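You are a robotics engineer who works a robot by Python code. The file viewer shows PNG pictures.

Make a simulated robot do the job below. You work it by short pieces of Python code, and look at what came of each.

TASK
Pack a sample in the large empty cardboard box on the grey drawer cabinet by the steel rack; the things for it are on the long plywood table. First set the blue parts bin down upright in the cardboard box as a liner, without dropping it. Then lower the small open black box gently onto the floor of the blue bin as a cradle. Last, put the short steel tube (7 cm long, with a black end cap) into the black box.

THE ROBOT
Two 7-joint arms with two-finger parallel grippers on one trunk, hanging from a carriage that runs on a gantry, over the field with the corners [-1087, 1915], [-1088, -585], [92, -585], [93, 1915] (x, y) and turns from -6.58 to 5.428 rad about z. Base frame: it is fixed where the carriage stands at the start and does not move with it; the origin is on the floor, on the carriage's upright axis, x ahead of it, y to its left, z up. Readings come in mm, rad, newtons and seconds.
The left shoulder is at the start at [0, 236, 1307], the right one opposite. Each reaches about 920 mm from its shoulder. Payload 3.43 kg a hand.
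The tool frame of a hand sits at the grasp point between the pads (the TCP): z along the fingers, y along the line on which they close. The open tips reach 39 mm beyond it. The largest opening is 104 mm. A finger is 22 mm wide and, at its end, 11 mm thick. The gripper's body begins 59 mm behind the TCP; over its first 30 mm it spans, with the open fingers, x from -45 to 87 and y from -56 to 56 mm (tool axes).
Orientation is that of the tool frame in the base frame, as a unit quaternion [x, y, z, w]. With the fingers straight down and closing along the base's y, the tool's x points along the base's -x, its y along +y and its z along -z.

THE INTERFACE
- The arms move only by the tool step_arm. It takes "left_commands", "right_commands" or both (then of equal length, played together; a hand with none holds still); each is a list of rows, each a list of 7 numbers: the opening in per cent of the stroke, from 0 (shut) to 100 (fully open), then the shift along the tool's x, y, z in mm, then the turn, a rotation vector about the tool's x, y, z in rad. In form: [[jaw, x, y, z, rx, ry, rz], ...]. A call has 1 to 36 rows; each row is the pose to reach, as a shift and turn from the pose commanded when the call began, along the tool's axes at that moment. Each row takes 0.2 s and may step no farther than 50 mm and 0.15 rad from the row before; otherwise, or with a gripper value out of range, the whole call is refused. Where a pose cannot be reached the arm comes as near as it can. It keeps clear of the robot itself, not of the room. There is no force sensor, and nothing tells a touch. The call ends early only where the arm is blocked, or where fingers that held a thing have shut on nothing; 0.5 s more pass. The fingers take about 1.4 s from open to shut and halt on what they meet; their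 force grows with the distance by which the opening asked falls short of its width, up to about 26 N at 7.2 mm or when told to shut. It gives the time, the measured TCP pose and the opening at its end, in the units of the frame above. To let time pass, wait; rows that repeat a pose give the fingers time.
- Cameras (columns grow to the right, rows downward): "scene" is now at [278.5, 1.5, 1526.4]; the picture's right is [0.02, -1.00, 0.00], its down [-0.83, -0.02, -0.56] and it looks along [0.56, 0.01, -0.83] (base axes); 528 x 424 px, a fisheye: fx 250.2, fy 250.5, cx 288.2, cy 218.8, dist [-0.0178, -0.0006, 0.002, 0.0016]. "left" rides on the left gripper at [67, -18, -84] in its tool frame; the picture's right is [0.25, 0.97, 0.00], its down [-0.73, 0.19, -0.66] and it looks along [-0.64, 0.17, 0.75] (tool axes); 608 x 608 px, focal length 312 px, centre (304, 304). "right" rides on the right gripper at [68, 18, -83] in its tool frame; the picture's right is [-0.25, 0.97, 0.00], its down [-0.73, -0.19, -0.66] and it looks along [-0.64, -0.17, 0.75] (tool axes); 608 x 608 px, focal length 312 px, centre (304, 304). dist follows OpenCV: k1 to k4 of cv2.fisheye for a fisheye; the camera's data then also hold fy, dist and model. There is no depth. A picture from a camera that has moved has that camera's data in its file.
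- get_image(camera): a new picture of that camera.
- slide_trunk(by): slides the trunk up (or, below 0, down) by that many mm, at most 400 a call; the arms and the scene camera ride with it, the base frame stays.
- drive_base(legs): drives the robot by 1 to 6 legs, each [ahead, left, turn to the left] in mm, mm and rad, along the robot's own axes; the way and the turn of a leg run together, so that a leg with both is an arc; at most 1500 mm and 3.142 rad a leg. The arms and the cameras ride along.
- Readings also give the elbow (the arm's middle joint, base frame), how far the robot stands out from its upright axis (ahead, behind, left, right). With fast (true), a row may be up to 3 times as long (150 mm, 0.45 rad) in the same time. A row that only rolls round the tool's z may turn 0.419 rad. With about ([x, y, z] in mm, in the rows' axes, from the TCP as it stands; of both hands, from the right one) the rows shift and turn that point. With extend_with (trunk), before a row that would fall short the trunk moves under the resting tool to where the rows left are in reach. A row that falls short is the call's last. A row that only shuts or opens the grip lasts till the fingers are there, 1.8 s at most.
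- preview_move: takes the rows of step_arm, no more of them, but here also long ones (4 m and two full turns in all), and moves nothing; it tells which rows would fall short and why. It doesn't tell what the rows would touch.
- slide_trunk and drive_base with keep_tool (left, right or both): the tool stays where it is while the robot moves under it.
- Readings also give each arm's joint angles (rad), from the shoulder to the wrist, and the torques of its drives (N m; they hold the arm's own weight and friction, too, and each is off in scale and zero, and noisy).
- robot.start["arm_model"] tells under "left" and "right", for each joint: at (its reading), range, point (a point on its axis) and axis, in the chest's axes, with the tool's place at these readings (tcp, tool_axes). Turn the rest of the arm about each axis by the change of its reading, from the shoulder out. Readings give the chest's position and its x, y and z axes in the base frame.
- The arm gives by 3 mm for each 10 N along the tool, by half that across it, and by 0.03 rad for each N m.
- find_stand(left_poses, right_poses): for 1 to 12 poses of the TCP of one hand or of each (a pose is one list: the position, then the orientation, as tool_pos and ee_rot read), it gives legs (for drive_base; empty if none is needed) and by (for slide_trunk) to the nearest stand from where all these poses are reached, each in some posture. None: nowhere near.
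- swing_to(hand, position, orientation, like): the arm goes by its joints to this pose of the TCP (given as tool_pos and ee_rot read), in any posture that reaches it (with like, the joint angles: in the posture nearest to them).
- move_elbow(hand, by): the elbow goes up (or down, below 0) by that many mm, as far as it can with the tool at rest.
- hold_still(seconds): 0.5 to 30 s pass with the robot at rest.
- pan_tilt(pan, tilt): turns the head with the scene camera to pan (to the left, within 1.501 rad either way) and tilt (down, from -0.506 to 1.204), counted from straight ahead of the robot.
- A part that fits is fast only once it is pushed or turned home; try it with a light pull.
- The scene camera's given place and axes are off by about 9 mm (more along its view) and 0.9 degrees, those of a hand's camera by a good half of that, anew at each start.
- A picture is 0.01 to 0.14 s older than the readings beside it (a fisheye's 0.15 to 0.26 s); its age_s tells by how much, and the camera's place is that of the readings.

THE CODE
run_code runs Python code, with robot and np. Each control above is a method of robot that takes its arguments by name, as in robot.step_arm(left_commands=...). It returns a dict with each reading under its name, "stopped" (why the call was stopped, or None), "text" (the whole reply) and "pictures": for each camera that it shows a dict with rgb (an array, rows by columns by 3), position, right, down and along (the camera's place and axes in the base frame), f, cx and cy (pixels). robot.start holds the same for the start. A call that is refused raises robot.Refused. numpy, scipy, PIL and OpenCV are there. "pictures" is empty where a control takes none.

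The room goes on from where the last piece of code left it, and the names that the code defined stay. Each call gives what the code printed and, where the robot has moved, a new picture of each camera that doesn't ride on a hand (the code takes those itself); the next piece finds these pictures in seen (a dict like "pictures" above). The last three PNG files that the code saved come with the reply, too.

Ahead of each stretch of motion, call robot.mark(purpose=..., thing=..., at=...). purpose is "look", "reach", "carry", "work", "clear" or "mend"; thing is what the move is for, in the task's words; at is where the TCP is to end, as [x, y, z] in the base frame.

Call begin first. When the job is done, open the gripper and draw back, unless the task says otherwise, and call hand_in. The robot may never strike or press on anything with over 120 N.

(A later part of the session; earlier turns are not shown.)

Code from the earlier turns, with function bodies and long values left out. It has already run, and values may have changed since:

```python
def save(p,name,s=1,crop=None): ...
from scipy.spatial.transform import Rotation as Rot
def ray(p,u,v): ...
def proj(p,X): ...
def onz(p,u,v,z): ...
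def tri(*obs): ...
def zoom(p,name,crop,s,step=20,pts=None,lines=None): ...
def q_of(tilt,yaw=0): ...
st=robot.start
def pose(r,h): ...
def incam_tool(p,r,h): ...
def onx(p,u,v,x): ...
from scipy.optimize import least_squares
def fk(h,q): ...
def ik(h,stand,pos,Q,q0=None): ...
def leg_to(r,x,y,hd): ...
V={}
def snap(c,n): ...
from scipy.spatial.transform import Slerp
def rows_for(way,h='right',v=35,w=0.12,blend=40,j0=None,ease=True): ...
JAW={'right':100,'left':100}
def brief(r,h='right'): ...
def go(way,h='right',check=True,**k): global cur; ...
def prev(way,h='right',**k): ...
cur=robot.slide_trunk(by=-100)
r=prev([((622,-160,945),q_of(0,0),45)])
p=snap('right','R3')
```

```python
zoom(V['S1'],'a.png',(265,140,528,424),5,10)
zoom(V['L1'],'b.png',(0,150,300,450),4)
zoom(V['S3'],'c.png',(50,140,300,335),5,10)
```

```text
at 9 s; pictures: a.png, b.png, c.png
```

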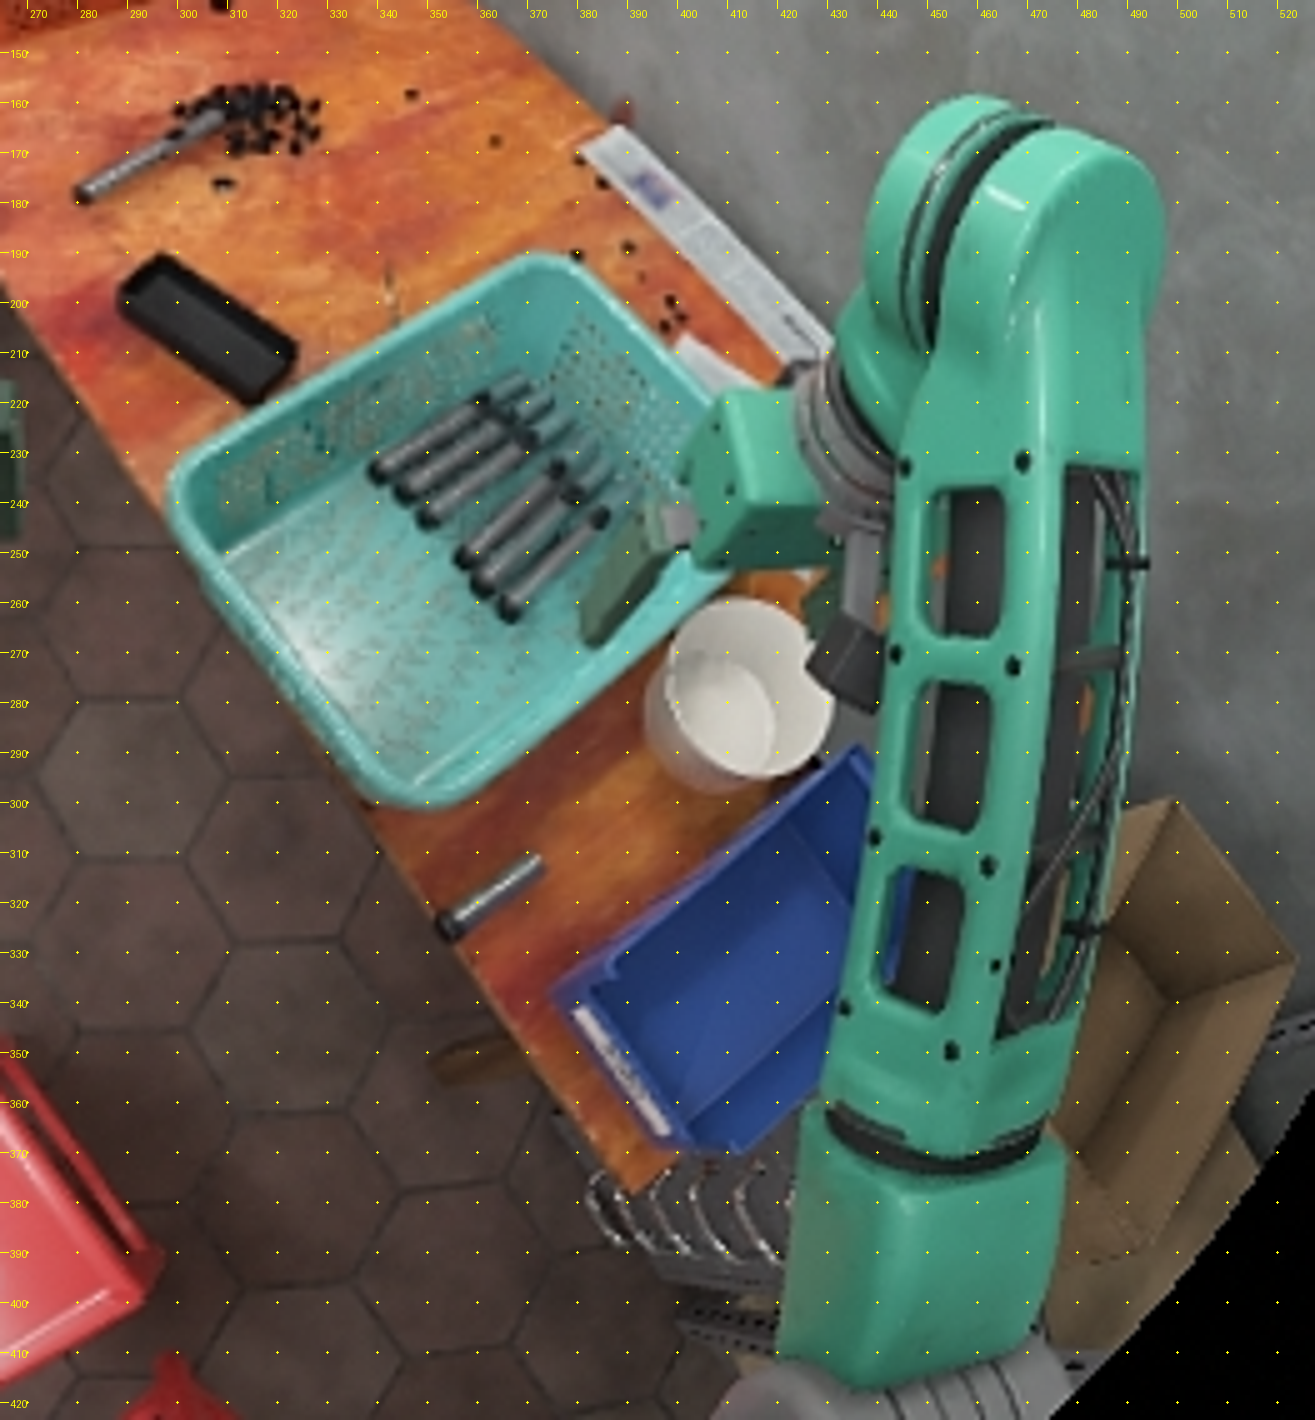

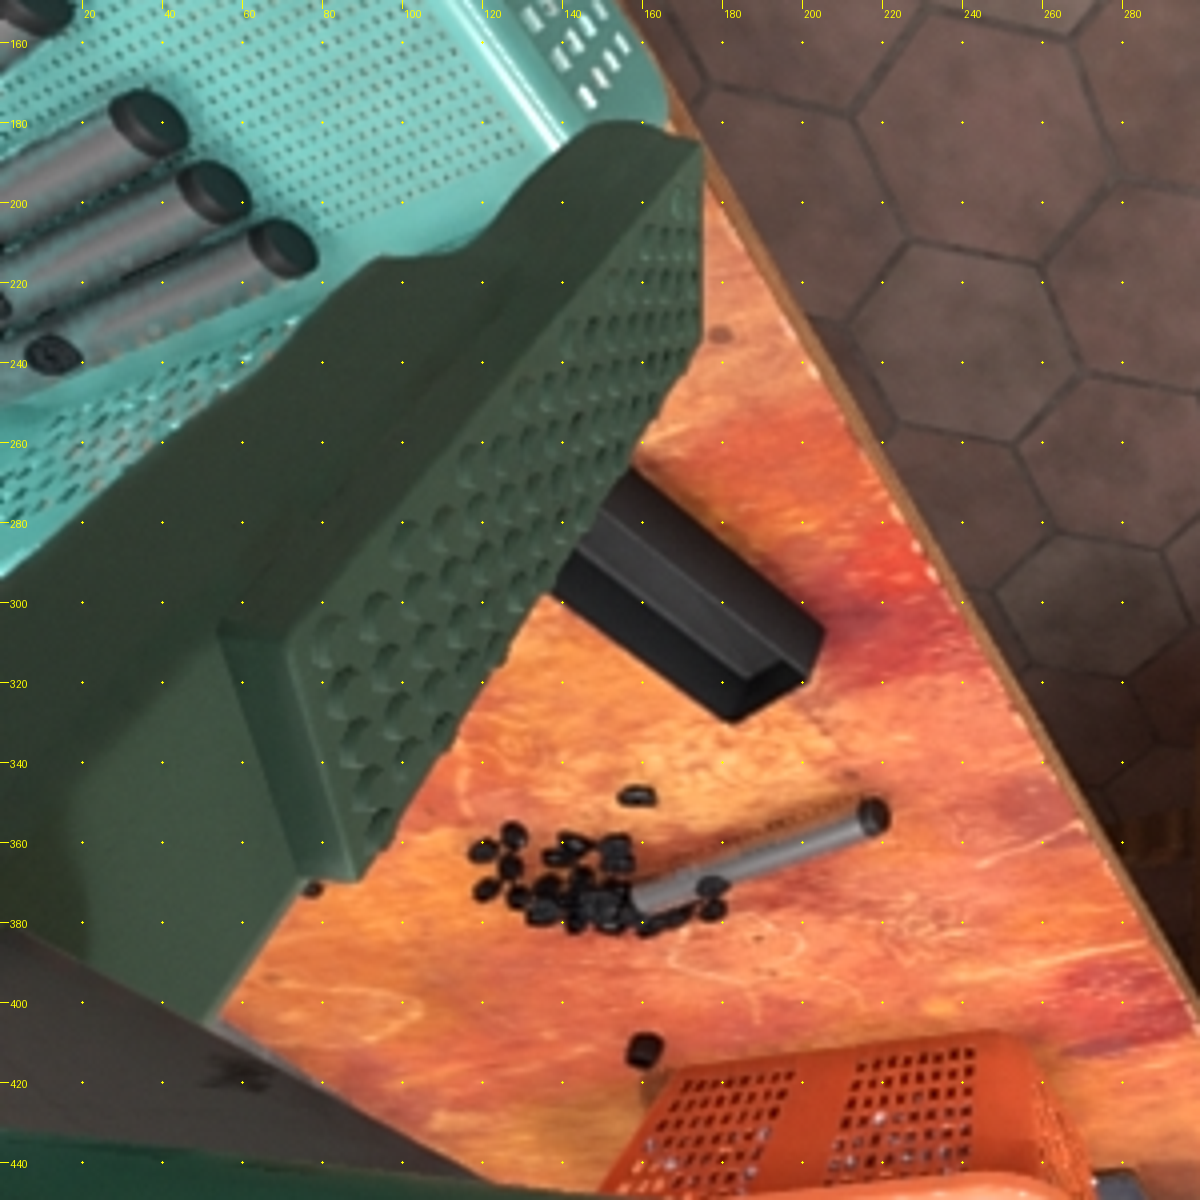

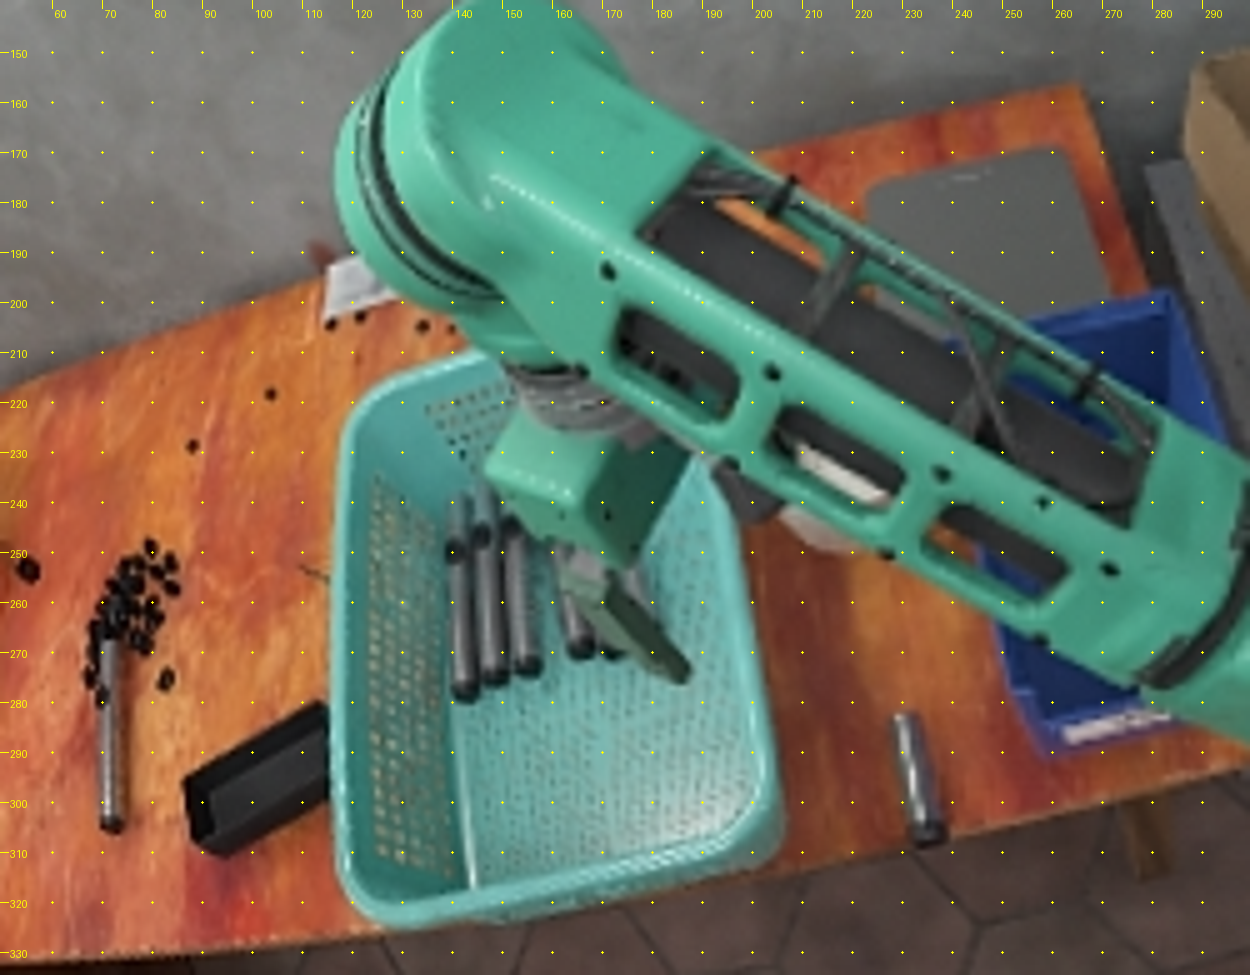

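```python
OBS={
'b1':dict(L0=(255,264.5),R0=(559,235),R1=(281,269.5),R2=(277.5,308.5),R3=(582,215.5),S1=(384.5,243)),
'b2':dict(L0=(272,265),R0=(578,228),R1=(294.5,276.5),R2=(294.5,315.5),S1=(379,238)),
'b3':dict(L0=(286,270),R0=(595,226.5),R1=(303.5,285),R2=(304.5,324.5),S1=(376,233)),
'b6':dict(L0=(334.7,274.5),R1=(339.5,304),R2=(346,344),L1=(13,238),S3=(140.5,249.5)),
'cap1':dict(L0=(502,285.3),L1=(158.7,348.5),R1=(442,355),S1=(309,176),S3=(82.7,275.3)),
'cap2':dict(L0=(545,356.5),L1=(160.5,412),S0=(131.3,207.3),S3=(55,253.5)),
'dot':dict(L0=(397,366.5),S1=(363.6,167.7),S3=(103.6,218.3)),
'binFL':dict(S0=(338.5,218),L0=(42,254.5),R0=(413,302),R1=(107.5,184),R2=(53,229),R3=(342.5,324.5),S1=(436,288.5)),
'binFR':dict(S0=(380,219.5),R0=(314,321.5),S3=(284,197.7),S2=(284,215.5)),
'binNR':dict(S0=(389.5,282),R0=(263.5,166.5),S1=(412,370.5)),
'binNL':dict(S0=(343,284),R0=(407.5,126.5),S4=(251.5,278.5),S1=(385.5,332)),
'binfloorFR':dict(S0=(370,237),R0=(314,271),R1=(32.5,60)),
'binfloorNR':dict(R3=(116,91)),
'binlowNL':dict(R0=(377,107),S4=(259,291.5),S1=(374.5,338),S0=(336,294.5)),
'rib2t':dict(L0=(14.5,133),R1=(171.5,71),R2=(125,85.5),R3=(303.5,156)),
'rib3t':dict(L0=(31.5,191.5),R1=(144,124),R2=(93,156)),
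'rib2b':dict(L0=(75,111),R1=(199,62),R2=(174,69),R3=(302,118)),
'rib3b':dict(L0=(83,161),R1=(175,105),R2=(146,123),R3=(317,184)),
'rib4b':dict(R1=(154,143.5),R2=(122,167),R3=(329,237)),
'rib1b':dict(L0=(64,52),R1=(228,12),R2=(208,5),R3=(281,32)),
'tabFR':dict(S0=(360.5,171.5),R0=(341,383),S2=(267,171.5),S3=(265.3,156.3)),
'tabNR':dict(S0=(380,302.5),R0=(256,116),S2=(308,298),S4=(310.3,288),S1=(391.5,378.3)),
'boxFL':dict(S0=(386,175),R0=(299,395),S2=(290,168.7),S4=(289.5,152.3),S1=(499.5,299)),
'boxFR':dict(S0=(422.5,175.5),S2=(331,158.3),S4=(333.7,141.7),S1=(523.5,331.5)),
'boxNL':dict(R0=(238.5,306),R3=(84,326),S2=(319.3,219.3),S4=(321.7,203)),
'boxNR':dict(S2=(364,204.5),S4=(370,189),S1=(494,388.5)),
'boxfloorFR':dict(S0=(410,198),R0=(231,358),S4=(329.3,170),S1=(498.5,339),S2=(328.5,183)),
'flapN':dict(R0=(238,268.5),R3=(106,268)),
'cabFL':dict(S0=(366,189),R0=(317,352),S3=(278.3,173),S2=(279,186.5)),
'hex1':dict(R1=(425,25.5),R2=(435,25)),
'hex2':dict(R1=(492,48.5),R2=(509,49.5)),
'hex3':dict(R1=(468,98.5),R2=(481.5,103.5)),
'kNL':dict(L0=(540.5,201.5),L1=(202,320),S1=(287.5,198.5)),
'kFL':dict(L0=(524,237.5),L1=(182.5,330.5),R1=(478,329),S1=(297,190)),
'kNLb':dict(L0=(526,191.5),L1=(206,307)),
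}
ZFIX={'hex1':0,'hex2':0,'hex3':0}
# pad corners in the tool frame: (sx,sy,tip?,half opening,u,v)
PAD={'L0':[(1,1,1,52,429,250),(-1,1,1,52,406.5,287),(1,1,0,52,508,385),(-1,1,0,52,462,425),(1,-1,1,52,175,185),(-1,-1,1,52,175,234.5),(1,-1,0,52,73,308),(-1,-1,0,52,89,370)],
'R0':[(1,1,1,52,424,170),(-1,1,1,52,424,218),(1,1,0,52,515,272),(-1,1,0,52,502,334),(1,-1,1,52,180,234),(-1,-1,1,52,202,271),(1,-1,0,52,110,354),(-1,-1,0,52,151,395)],
'R3':[(1,1,1,23.4,355.5,199),(1,1,0,23.4,398,327),(1,-1,1,23.4,236,229.5),(-1,-1,1,23.4,254.5,269),(1,-1,0,23.4,193,366)]}
def adj(p,x):
    q=dict(p);M=np.array([p['right'],p['down'],p['along']]).T
    q['position']=p['position']+M@x[:3];M2=M@Rot.from_rotvec(x[3:6]).as_matrix()
    q['right'],q['down'],q['along']=M2.T;return q
CAM={c:np.zeros(6) for c in['scene','left','right']}
def BA(verbose=True):
    global CAM,PT,VC
    names=[n for n in OBS if len(OBS[n])>1];views=sorted({v for n in names for v in OBS[n]}|set(PAD))
    X0=np.array([tri(*[(V[v],*uv) for v,uv in OBS[n].items()])[0] if n not in ZFIX else onz(V[list(OBS[n])[0]],*list(OBS[n].values())[0],ZFIX[n]) for n in names])
    cams=list(CAM);nv=len(views)
    TP={v:incam_tool(V[v],V[v]['r'],V[v]['cam']) for v in PAD}
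    def un(x):
        C={c:x[6*i:6*i+6] for i,c in enumerate(cams)};D={v:x[18+6*i:24+6*i] for i,v in enumerate(views)}
        return C,D,x[18+6*nv:21+6*nv],x[21+6*nv:].reshape(-1,3)
    def f(x,det=False):
        C,D,pz,X=un(x);W={v:adj(V[v],C[V[v]['cam']]+D[v]) for v in views};r=[];info=[]
        for n,Xn in zip(names,X):
            for v,uv in OBS[n].items():
                e=proj(W[v],Xn)-.5-uv;r+=list(e/.7);info.append((n,v,e))
            if n in ZFIX:r.append((Xn[2]-ZFIX[n])/1)
        for v in PAD:
            w=adj(TP[v],C[V[v]['cam']])
            for sx,sy,tp,hw,u,vv in PAD[v]:
                e=proj(w,[sx*(11+pz[2]),sy*hw,39+pz[1] if tp else -33+pz[0]])-.5-(u,vv);r+=list(e/2);info.append(('pad',v,e))
        r+=[pz[0]/5,pz[1]/1,pz[2]/.7]
        for c in cams: r+=list(C[c]/(np.array([7,7,9,.012,.012,.012])*(1 if c=='scene' else .6)))
        for v in views: r+=list(D[v]/np.array([.7,.7,.7,.0015,.0015,.0015]))
        return info if det else np.array(r)
    x0=np.r_[np.zeros(21+6*nv),X0.ravel()]
    s=least_squares(f,x0,x_scale='jac',loss='soft_l1',f_scale=2,max_nfev=30)
    CAM,D,pz,X=un(s.x);PT=dict(zip(names,X));VC={v:adj(V[v],CAM[V[v]['cam']]+D[v]) for v in views}
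    if verbose:
        for c in CAM:print(c,CAM[c])
        print(pz,s.cost)
        for n in names:print(n,PT[n].round(1))
        print([(n,v,e.round(1)) for n,v,e in f(s.x,True) if np.linalg.norm(e)>1.8])
def C(n):
    q=dict(VC[n] if n in VC else adj(V[n],CAM[V[n]['cam']]));q['cx']-=.5;q['cy']-=.5;return q
BA()
for v in ['R0','R1','R2','R3']: print(incam_tool(V[v],V[v]['r'],'right')['position'])
```

```text
scene [ 6.54  -0.646  1.467 -0.008 -0.008 -0.014]
left [ 2.221 -1.588  9.461  0.006  0.003 -0.005]
right [0.219 4.659 2.553 0.    0.002 0.011]
[ 4.328 -0.336 -0.809] 128.69956532812668
b1 [764.2  90.5 740.3]
b2 [759.6 117.9 739. ]
b3 [762.8 141.7 739.9]
b6 [750.2 221.4 740.4]
cap1 [711.  527.2 717.6]
cap2 [853.4 744.8 721.4]
dot [978.  452.7 713.3]
binFL [ 748.2 -159.9  840.1]
binFR [ 741.5 -305.6  847.7]
binNR [ 514.8 -303.7  844.3]
binNL [ 517.1 -157.6  840.2]
binfloorFR [ 742.5 -301.9  719.6]
binlowNL [ 519.7 -163.5  715. ]
rib2t [ 613.9 -157.9  828.1]
rib3t [ 671.8 -157.6  829.8]
rib2b [ 612.7 -158.   722.4]
rib3b [ 671.  -158.1  723.8]
rib4b [ 730.3 -158.9  722.7]
rib1b [ 554.8 -157.7  722.6]
tabFR [1100.6 -319.1  713.6]
tabNR [ 487.6 -315.4  718.3]
boxFL [1016.6 -406.1  785. ]
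boxFR [1041.8 -610.7  779.1]
boxNL [ 727.8 -430.3  790.4]
boxNR [ 735.1 -617.2  807.5]
boxfloorFR [1042.9 -613.1  611.2]
flapN [ 710.  -436.9  703.1]
cabFL [1086.6 -372.6  609.2]
hex1 [267.8 160.7  -0. ]
hex2 [161.2 351.1   0. ]
hex3 [271.5 414.2  -0. ]
kNL [556.  453.5 747.8]
kFL [608.1 470.3 746.9]
kNLb [556.  452.1 713.4]
[('pad', 'R0', array([0.1, 1.9])), ('pad', 'R0', array([0.8, 1.8])), ('pad', 'R0', array([0.8, 3.4])), ('pad', 'R0', array([0.4, 2.6])), ('pad', 'R0', array([-0.7,  2.2])), ('pad', 'R0', array([-0.9,  2. ])), ('pad', 'R0', array([-2.4,  3.1])), ('pad', 'R0', array([-1.,  2.])), ('pad', 'R3', array([-3.7, -3.1])), ('pad', 'R3', array([-11. , -21.4])), ('pad', 'R3', array([ 7.8, -5.3])), ('pad', 'R3', array([ 5.8, -6.3])), ('pad', 'R3', array([ 16.7, -24.9]))]
[ 66.4  18.1 -83. ]
[ 68.511  17.996 -83.5  ]
[ 68.387  15.94  -83.1  ]
[ 68.734  17.474 -84.094]
at 9 s; pictures: none, as the robot has not moved
```

```python
pad3=PAD.pop('R3')
BA()
def fitpad(v,obs):
    w=adj(incam_tool(V['R0'],st,'right'),CAM['right']);w['cx']-=.5;w['cy']-=.5
    def f(x): return np.concatenate([proj(w,[sx*10.5+x[3],sy*x[0]+x[4],x[1] if tp else x[2]])-(u,vv) for sx,sy,tp,hw,u,vv in obs])
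    s=least_squares(f,[30,39,-33,0,0]);print(v,s.x,s.fun.round(1))
fitpad('R0',PAD['R0']);fitpad('R3',pad3)
```

```text
scene [ 6.532 -1.294  0.675 -0.008 -0.008 -0.014]
left [ 2.28  -1.384  8.994  0.005  0.003 -0.005]
right [0.033 5.681 1.732 0.001 0.002 0.011]
[ 3.833 -0.26  -0.603] 45.495448718196954
b1 [764.2  90.4 741.4]
b2 [759.6 117.8 740. ]
b3 [762.8 141.6 740.9]
b6 [750.2 221.3 741.4]
cap1 [710.8 526.7 718.7]
cap2 [853.1 744.3 722.4]
dot [978.3 452.8 713.9]
binFL [ 748.5 -160.   841. ]
binFR [ 741.5 -305.7  849. ]
binNR [ 515.1 -304.1  844.7]
binNL [ 517.3 -157.7  841.1]
binfloorFR [ 742.7 -302.1  720.6]
binlowNL [ 519.8 -163.7  716. ]
rib2t [ 614.2 -158.1  828.8]
rib3t [ 672.1 -157.7  830.6]
rib2b [ 612.9 -158.2  723.1]
rib3b [ 671.2 -158.3  724.5]
rib4b [ 730.6 -159.   723.6]
rib1b [ 554.9 -157.9  723.2]
tabFR [1100.7 -319.2  714.7]
tabNR [ 487.8 -315.7  719.1]
boxFL [1016.7 -406.1  786.1]
boxFR [1042.1 -610.9  780.1]
boxNL [ 728.1 -430.5  791.5]
boxNR [ 735.3 -617.5  808.5]
boxfloorFR [1043.3 -613.4  612.1]
flapN [ 710.3 -437.2  704.1]
cabFL [1086.8 -372.7  610.2]
hex1 [267.3 160.4  -0. ]
hex2 [160.6 350.9   0. ]
hex3 [271.  414.1  -0. ]
kNL [556.  453.2 748.6]
kFL [608.  469.9 747.9]
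kNLb [556.  451.8 714.2]
[]
R0 [ 53.305  41.877 -27.698  -1.532  -0.404] [-0.3  0.1  0.4  0.1  0.2  0.2 -0.2 -0.   0.5  0.1  0.2  0.1 -0.8  0.   0.4 -0.6]
R3 [ 25.425  35.485 -36.164  -3.248  -0.751] [ 0.   0.   0.1  0.4  0.6  0.1 -0.1  0.1 -0.4 -0.6]
at 9 s; pictures: none, as the robot has not moved
```

```python
# use the mean mount reading for the pad fit
mt=np.mean([incam_tool(V[v],V[v]['r'],'right')['position'] for v in ['R0','R1','R2','R3']]+[[68,18,-83]]*3,0)
r0=dict(st);t,Q=pose(st,'right');r0['right_tool_pos']=V['R0']['position']-Q.apply(mt)
t,Q=pose(st,'left');r0['left_tool_pos']=V['L0']['position']-Q.apply([67,-18,-84]);V['R0']['r']=r0;V['L0']['r']=r0
OBS['boxNR'].pop('S1');nr=OBS.pop('boxNR')
BA()
def rect(cx,cy,yaw,Ln,W,z):
    B=Rot.from_euler('z',yaw);return {k:np.array([cx,cy,z])+B.apply([sx*Ln/2,sy*W/2,0]) for k,(sx,sy) in dict(FL=(1,1),FR=(1,-1),NR=(-1,-1),NL=(-1,1)).items()}
def edges(c): k=list(c);return [(c[k[i]],c[k[i-1]]) for i in range(4)]
def cub(cx,cy,yaw,Ln,W,z0,z1):
    a=rect(cx,cy,yaw,Ln,W,z0);b=rect(cx,cy,yaw,Ln,W,z1);return edges(a)+edges(b)+[(a[k],b[k]) for k in a]
def ldist(p,uv,a,b):
    o,d=ray(p,*uv);n=np.cross(a-o,b-o);return p['f']*d@n/np.linalg.norm(n)
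def fbox(x):
    c=rect(*x[:6]);fl=rect(x[0],x[1],x[2],x[3]-4,x[4]-4,x[6]);ob=rect(x[0],x[1],x[2],x[3]+4,x[4]+4,x[6]-4);r=[]
    for k in c:
        for v,uv in (nr if k=='NR' else OBS['box'+k]).items(): r+=list(proj(C(v),c[k])-uv)
    for v,uv in OBS['boxfloorFR'].items(): r+=list(proj(C(v),fl['FR'])-uv)
    r+=list(proj(C('R0'),ob['NL'])-(249,252))
    for v,uv,a,b in [('R0',(165,363),'NR','FR'),('R0',(215,408),'NR','FR'),('R0',(183,323),'NL','NR'),('R3',(0,353),'NL','NR'),('R3',(142,374),'NL','FL'),('R3',(0,398),'NR','FR'),('R3',(64,431),'NR','FR')]:
        r.append(ldist(C(v),uv,c[a],c[b]))
    return np.array(r)
s=least_squares(fbox,[885,-520,.1,290,205,788,612]);BOX=s.x;print(BOX,s.fun.round(1));print(rect(*BOX[:6]))
BIN=[632,-231,0,230,148,718,843]
ln=cub(*BOX)+cub(*BIN)
zoom(C('R0'),'a.png',(140,90,430,420),3.5,lines=ln)
zoom(C('S4'),'b.png',(215,130,385,320),6,10,lines=ln)
zoom(C('R3'),'c.png',(0,0,400,450),2.6,lines=ln)
```

```text
scene [ 6.611 -2.482  1.069 -0.009 -0.009 -0.015]
left [-0.581 -2.301  7.889  0.004  0.008 -0.006]
right [0.656 6.759 2.521 0.003 0.003 0.009]
[ 3.788 -0.263 -0.587] 44.814531225473885
b1 [763.3  90.4 742.6]
b2 [758.6 117.7 741.4]
b3 [761.7 141.4 742.3]
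b6 [749.7 221.5 741.7]
cap1 [709.8 527.2 718.9]
cap2 [850.3 744.2 724.4]
dot [972.8 450.6 718.7]
binFL [ 748.  -158.9  842.1]
binFR [ 742.5 -304.8  848.7]
binNR [ 516.  -303.5  844.8]
binNL [ 517.9 -157.1  841.1]
binfloorFR [ 742.8 -301.   721.4]
binlowNL [ 520.2 -163.   716.1]
rib2t [ 614.2 -157.1  830.6]
rib3t [ 671.5 -156.5  832.6]
rib2b [ 612.9 -157.3  725. ]
rib3b [ 671.  -157.4  726.3]
rib4b [ 729.8 -157.9  725.6]
rib1b [ 555.2 -157.2  725.2]
tabFR [1102.2 -317.7  713.3]
tabNR [ 488.5 -315.1  719. ]
boxFL [1018.4 -404.9  784.8]
boxFR [1044.  -609.7  779. ]
boxNL [ 729.  -429.5  791.2]
boxfloorFR [1046.  -612.8  609.7]
flapN [ 711.  -436.1  704. ]
cabFL [1088.4 -371.2  608.5]
hex1 [266.5 159.5  -0. ]
hex2 [159.5 349.9  -0. ]
hex3 [269.8 413.2  -0. ]
kNL [554.3 451.3 750.8]
kFL [606.9 469.3 748.7]
kNLb [554.4 450.1 716.4]
[]
[ 880.086 -516.671    0.099  283.17   201.894  790.672  628.59 ] [-0.3  0.6  0.2  0.4 -0.2  0.4  0.2 -0.3 -0.1  0.3  1.   0.5  0.4  0.1  0.1  0.1  0.1 -0.4  1.  -0.1  0.9 -0.8 -0.7 -0.   0.   0.4 -0.2  0.9  0.1
  0.8  1.  -0.1  0.3  0.3 -0.1 -0.6 -0.2  0.5 -1.4  0.2  1.3 -0.2  1.1 -0.4 -0.3  0.7 -1.   1.4  0. ]
{'FL': array([1011.033, -402.262,  790.672]), 'FR': array([1030.93 , -603.173,  790.672]), 'NR': array([ 749.139, -631.081,  790.672]), 'NL': array([ 729.241, -430.17 ,  790.672])}
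at 9 s; pictures: a.png, b.png, c.png
```

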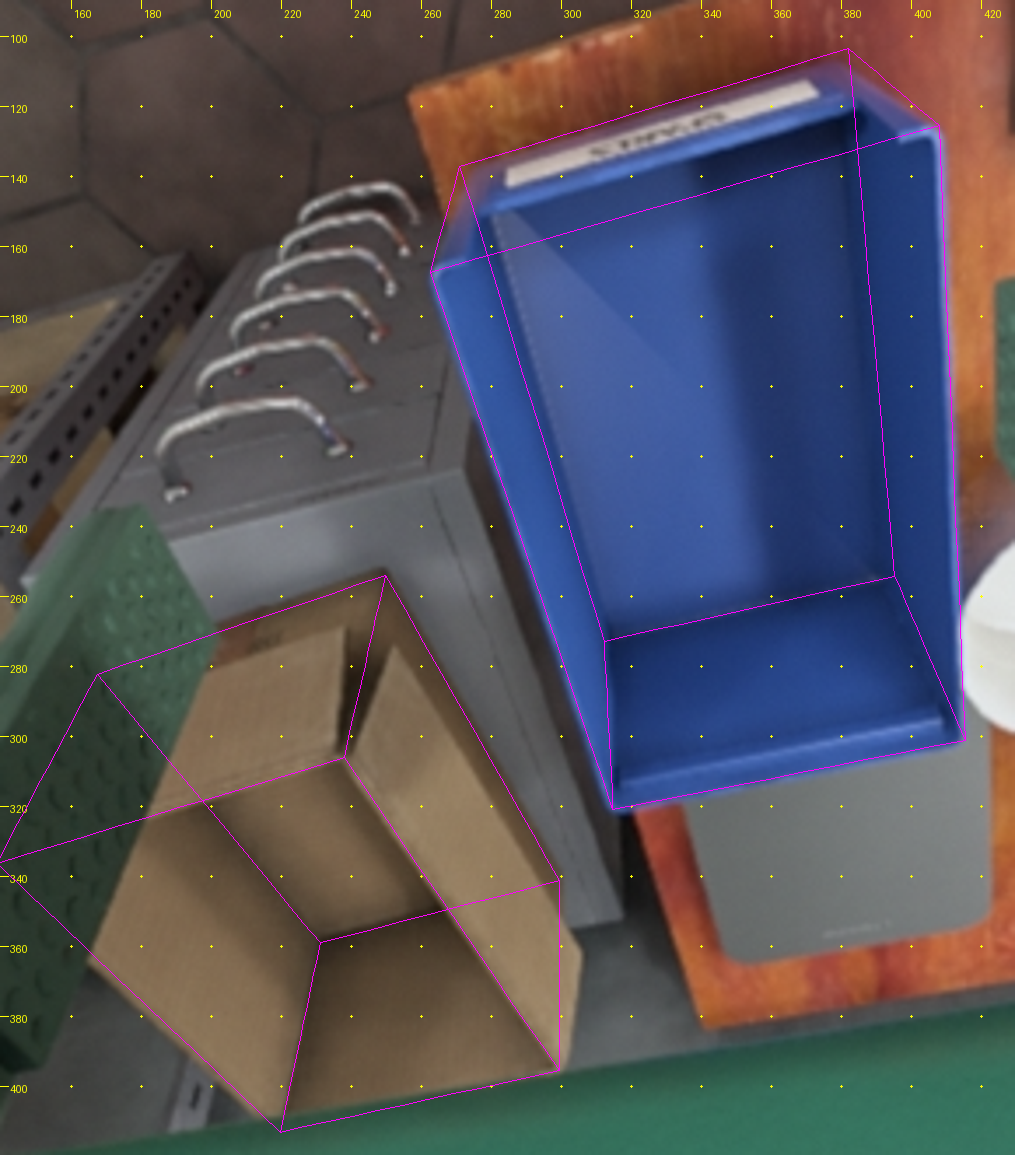

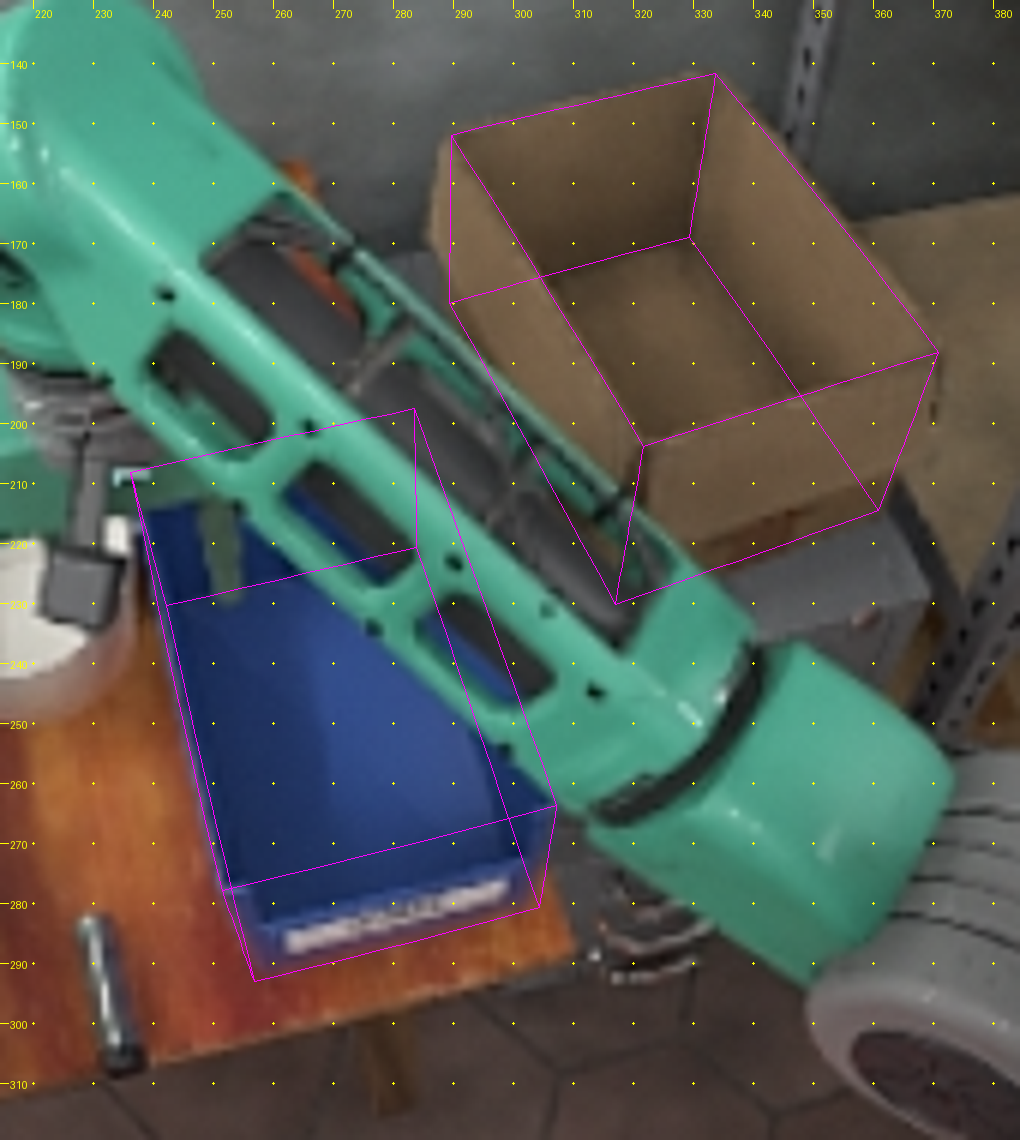

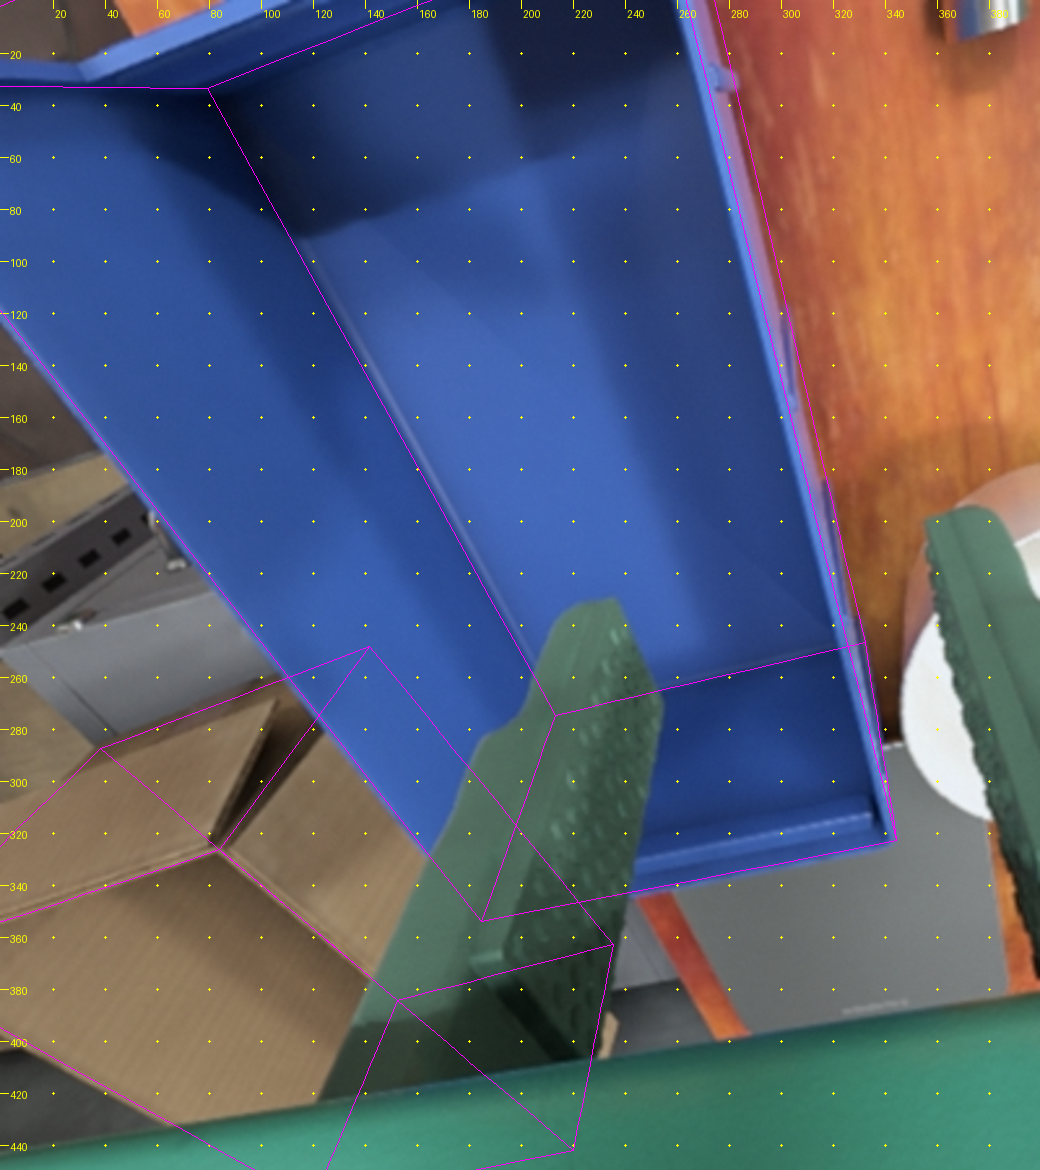

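```python
robot.mark(purpose='reach',thing='blue parts bin',at=[634,-159.5,839])
go([((634,-159.5,839),q_of(0,0),24)],v=28)
p=snap('right','R4')
zoom(C('R4'),'r.png',(0,0,608,460),2,lines=cub(*BIN))
```

```text
t 10.7 stopped None pos [ 633.1 -158.   839.1] ypr [ 0.002 -0.002 -0.   ] w 26.5 
 q [0.316, -0.293, 0.979, 1.244, 2.155, 2.501, 2.843] 
 tq [0.83, 10.73, 13.91, 11.64, 0.04, -0.07, -0.03] chest [85.6, -317.9, 1212.7]
at 11 s; pictures: scene, r.png
```

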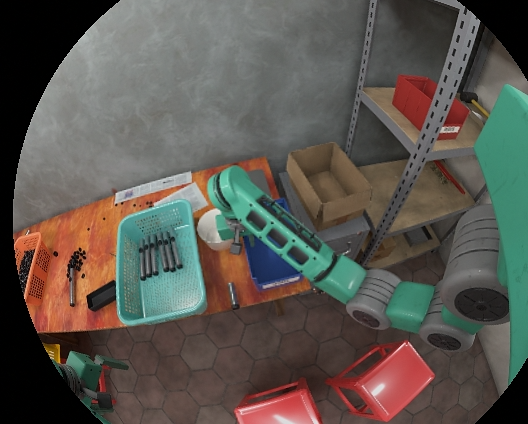

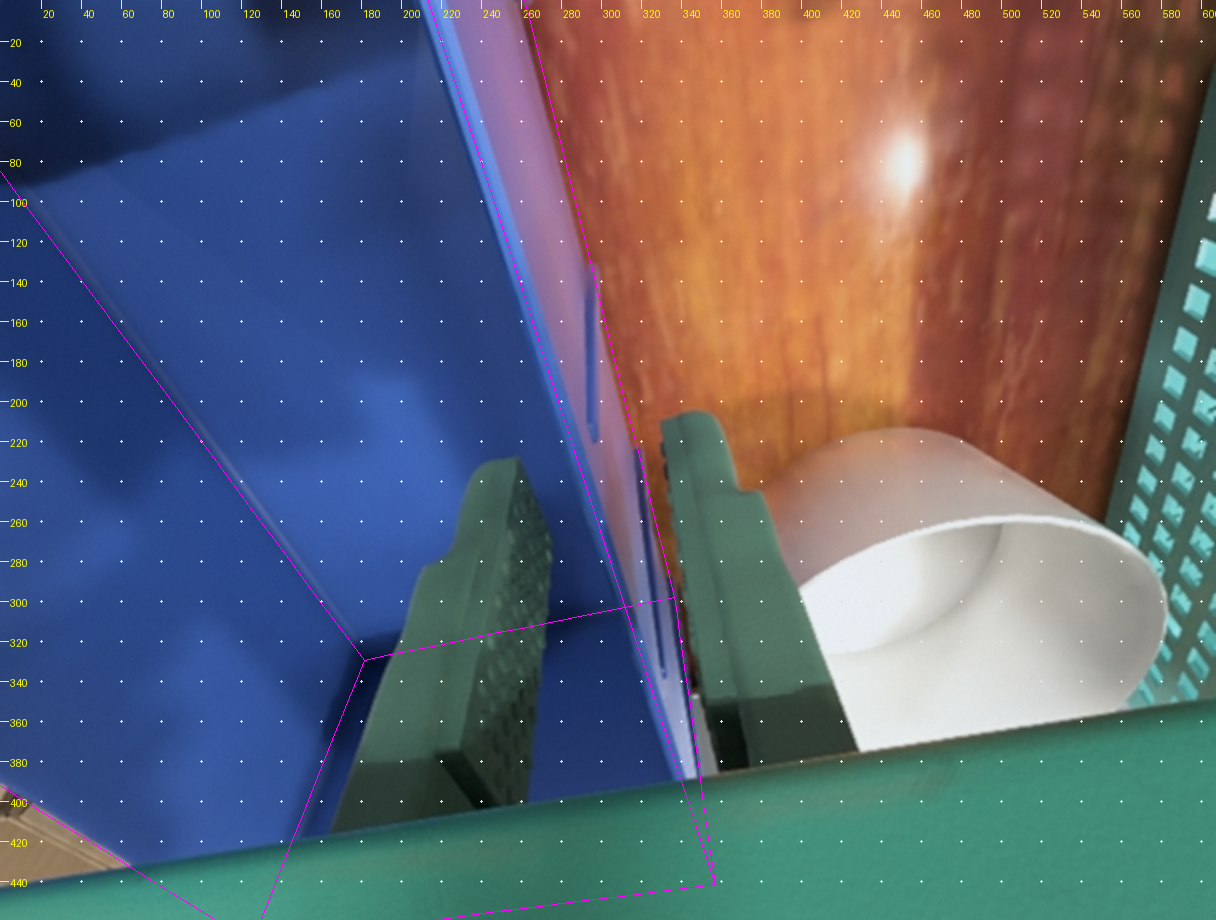

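```python
def grip(j,h='right'):
    global cur
    cur=robot.step_arm(**{h+'_commands':[[j,0,0,0,0,0,0]]});JAW[h]=j;brief(cur,h)
fitpad('R4',[(1,1,1,0,330,210),(1,1,0,0,353,350),(1,-1,1,0,259,228),(-1,-1,1,0,275.5,270),(1,-1,0,0,229,375)])
grip(0)
p=snap('right','R5')
zoom(C('R5'),'r.png',(0,0,608,460),2,lines=cub(*BIN))
tG,QG=pose(cur,'right')
Bz=Rot.from_euler('z',BOX[2])
binc=np.array([BOX[0],BOX[1],0])+Bz.apply([2,-4,0])
tcpB=binc+Bz.apply([tG[0]-BIN[0],tG[1]-BIN[1],0]);print(binc,tcpB)
way=[((640,-160,935),q_of(0,0),0),((tcpB[0]-20,tcpB[1]+25,965),q_of(0,BOX[2]),0),((tcpB[0],tcpB[1],955),q_of(0,BOX[2]),0),((tcpB[0],tcpB[1],730),q_of(0,BOX[2]),0)]
prev(way)
```

```text
R4 [ 14.414  28.808 -41.817  -3.335  -0.016] [-0.2  0.2  0.4  1.4  0.2  0.1  0.2 -0.1 -0.5 -1.6]
t 11.9 stopped None pos [ 632.9 -158.2  838.9] ypr [ 0.002 -0.002 -0.016] w 3.2 
 q [0.309, -0.291, 0.99, 1.229, 2.131, 2.515, 2.834] 
 tq [0.31, 11.54, 13.92, 11.43, 0.21, 0.14, -0.16] chest [85.7, -317.8, 1212.7]
[ 882.47  -520.455    0.   ] [ 876.191 -447.921    0.   ]
22 every row is in reach
at 12 s; pictures: scene, r.png
```

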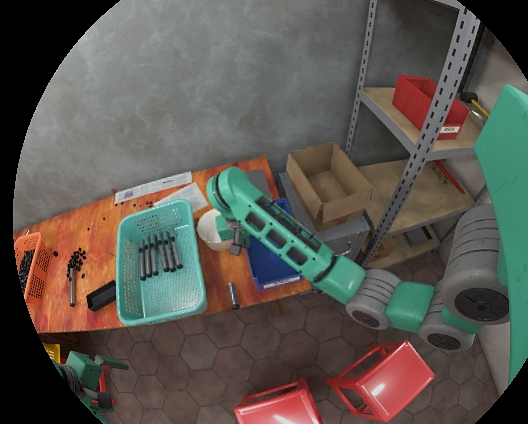

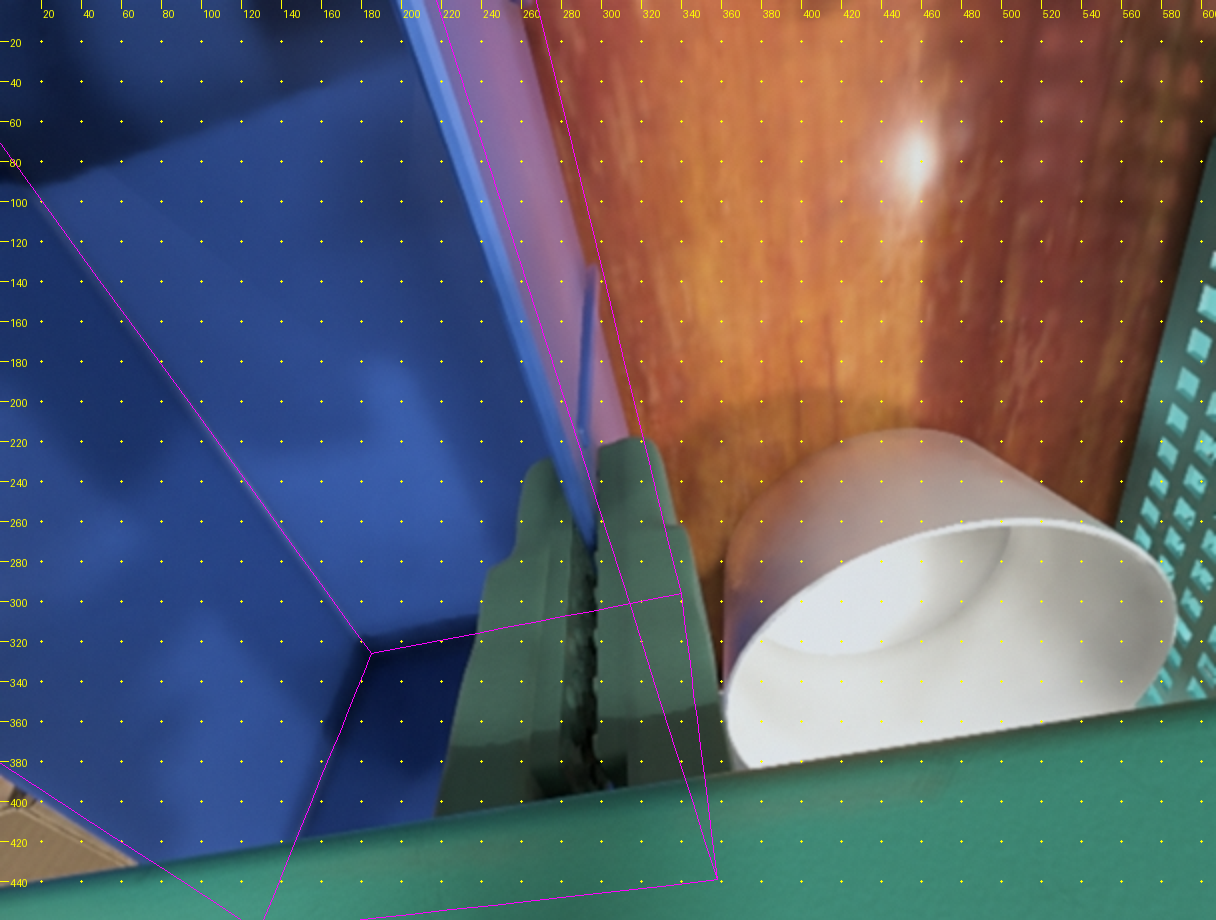

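```python
robot.mark(purpose='carry',thing='blue parts bin',at=[876,-448,745])
go([((636,-162,950),q_of(0,0),0)],v=24)
snap('right','R6');snap('scene','S6')
def held(lines,tG,QG):
    t,Q=pose(cur,'right');f=lambda X:t+(Q*QG.inv()).apply(X-tG);return [(f(a),f(b)) for a,b in lines]
QG=q_of(0,0)
ln=held(cub(*BIN),tG,QG)
zoom(C('R6'),'r.png',(0,0,608,460),2,lines=ln)
zoom(C('S6'),'b.png',(200,130,385,320),6,10,lines=ln)
```

```text
t 13.6 stopped None pos [ 636.8 -163.   948.8] ypr [0.002 0.002 0.012] w 3.2 
 q [0.335, -0.375, 1.44, 1.007, 1.845, 2.878, 2.506] 
 tq [0.72, 13.01, 16.04, 12.54, -0.1, -0.22, -0.04] chest [85.4, -318.0, 1212.7]
at 14 s; pictures: scene, r.png, b.png
```

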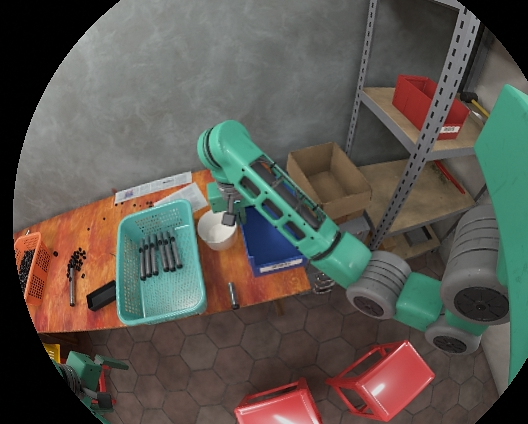

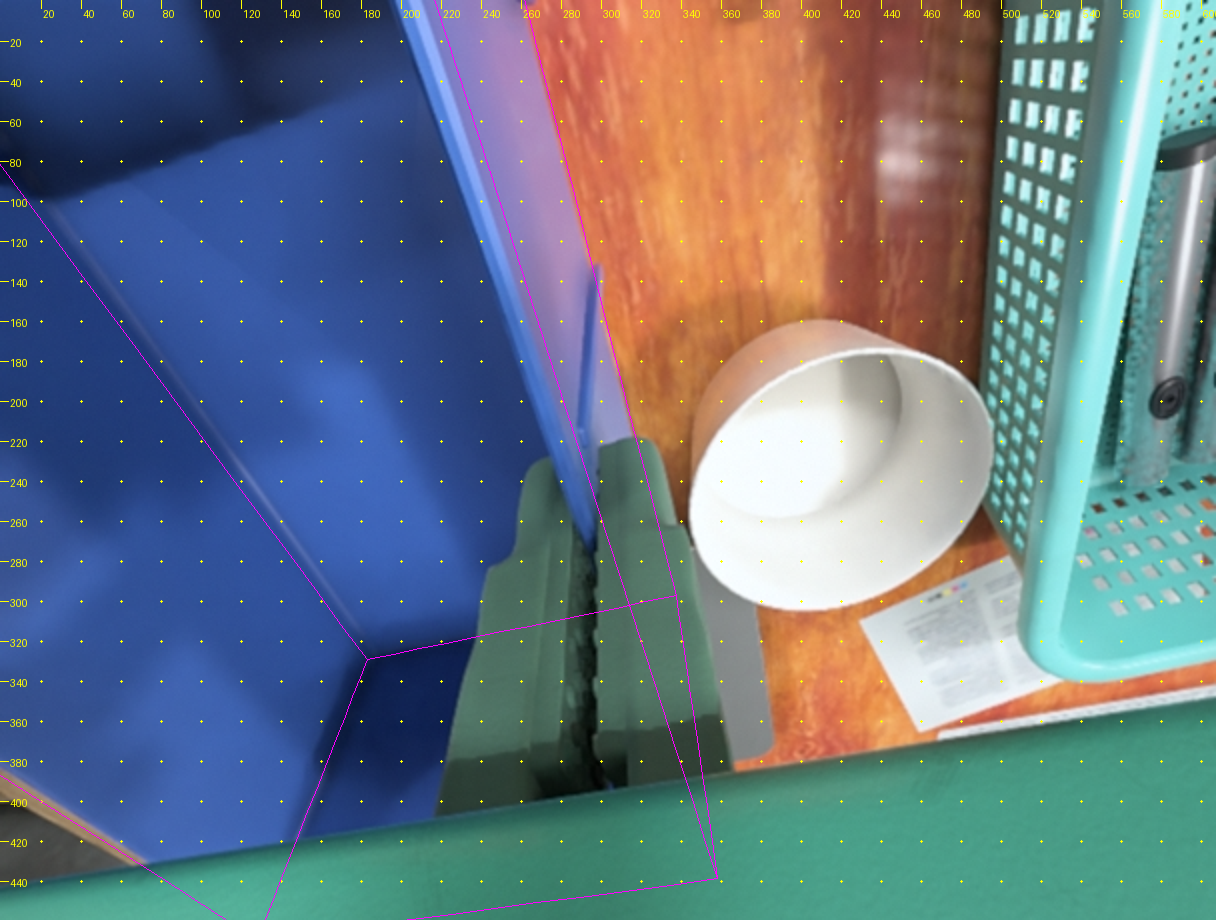

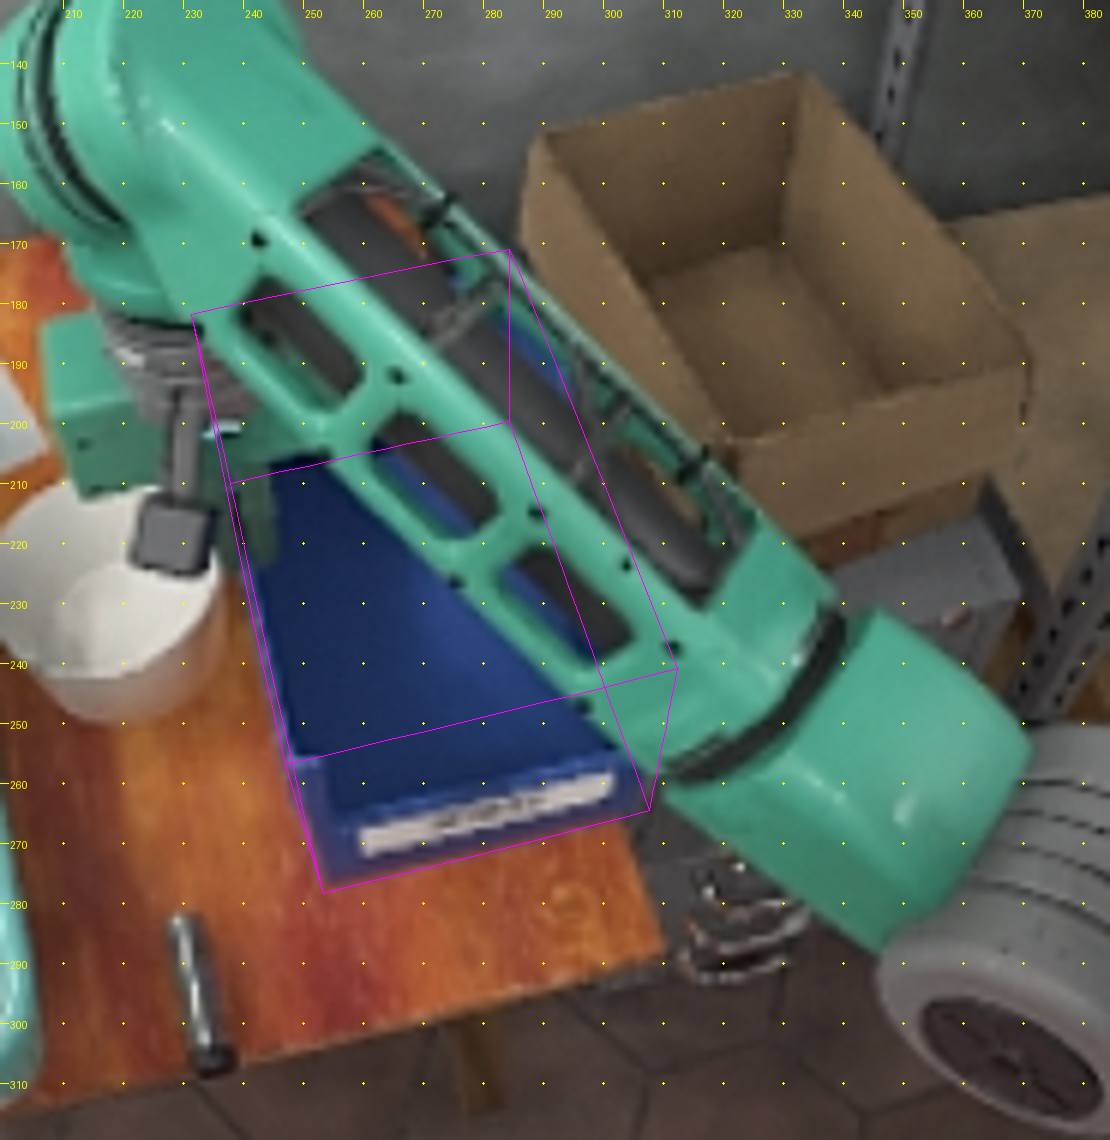

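```python
robot.mark(purpose='carry',thing='blue parts bin',at=[876,-448,940])
go([((tcpB[0],tcpB[1],940),q_of(0,BOX[2]),0)],v=32)
snap('right','R7');snap('scene','S7')
tG=tG+[0,0,-3]
ln=held(cub(*BIN),tG,QG)+cub(*BOX)
zoom(C('R7'),'r.png',(200,0,608,460),2.6,lines=cub(*BOX))
zoom(C('S7'),'b.png',(260,90,400,260),6,10,lines=ln)
```

```text
t 16.7 stopped None pos [ 873.1 -449.   941.5] ypr [ 0.09  -0.004 -0.   ] w 3.2 
 q [1.014, 0.351, 0.983, 0.59, 2.176, 2.478, 2.077] 
 tq [0.68, 21.49, 17.22, 12.83, -0.38, -0.25, -0.03] chest [85.4, -317.5, 1216.2]
at 17 s; pictures: scene, r.png, b.png
```

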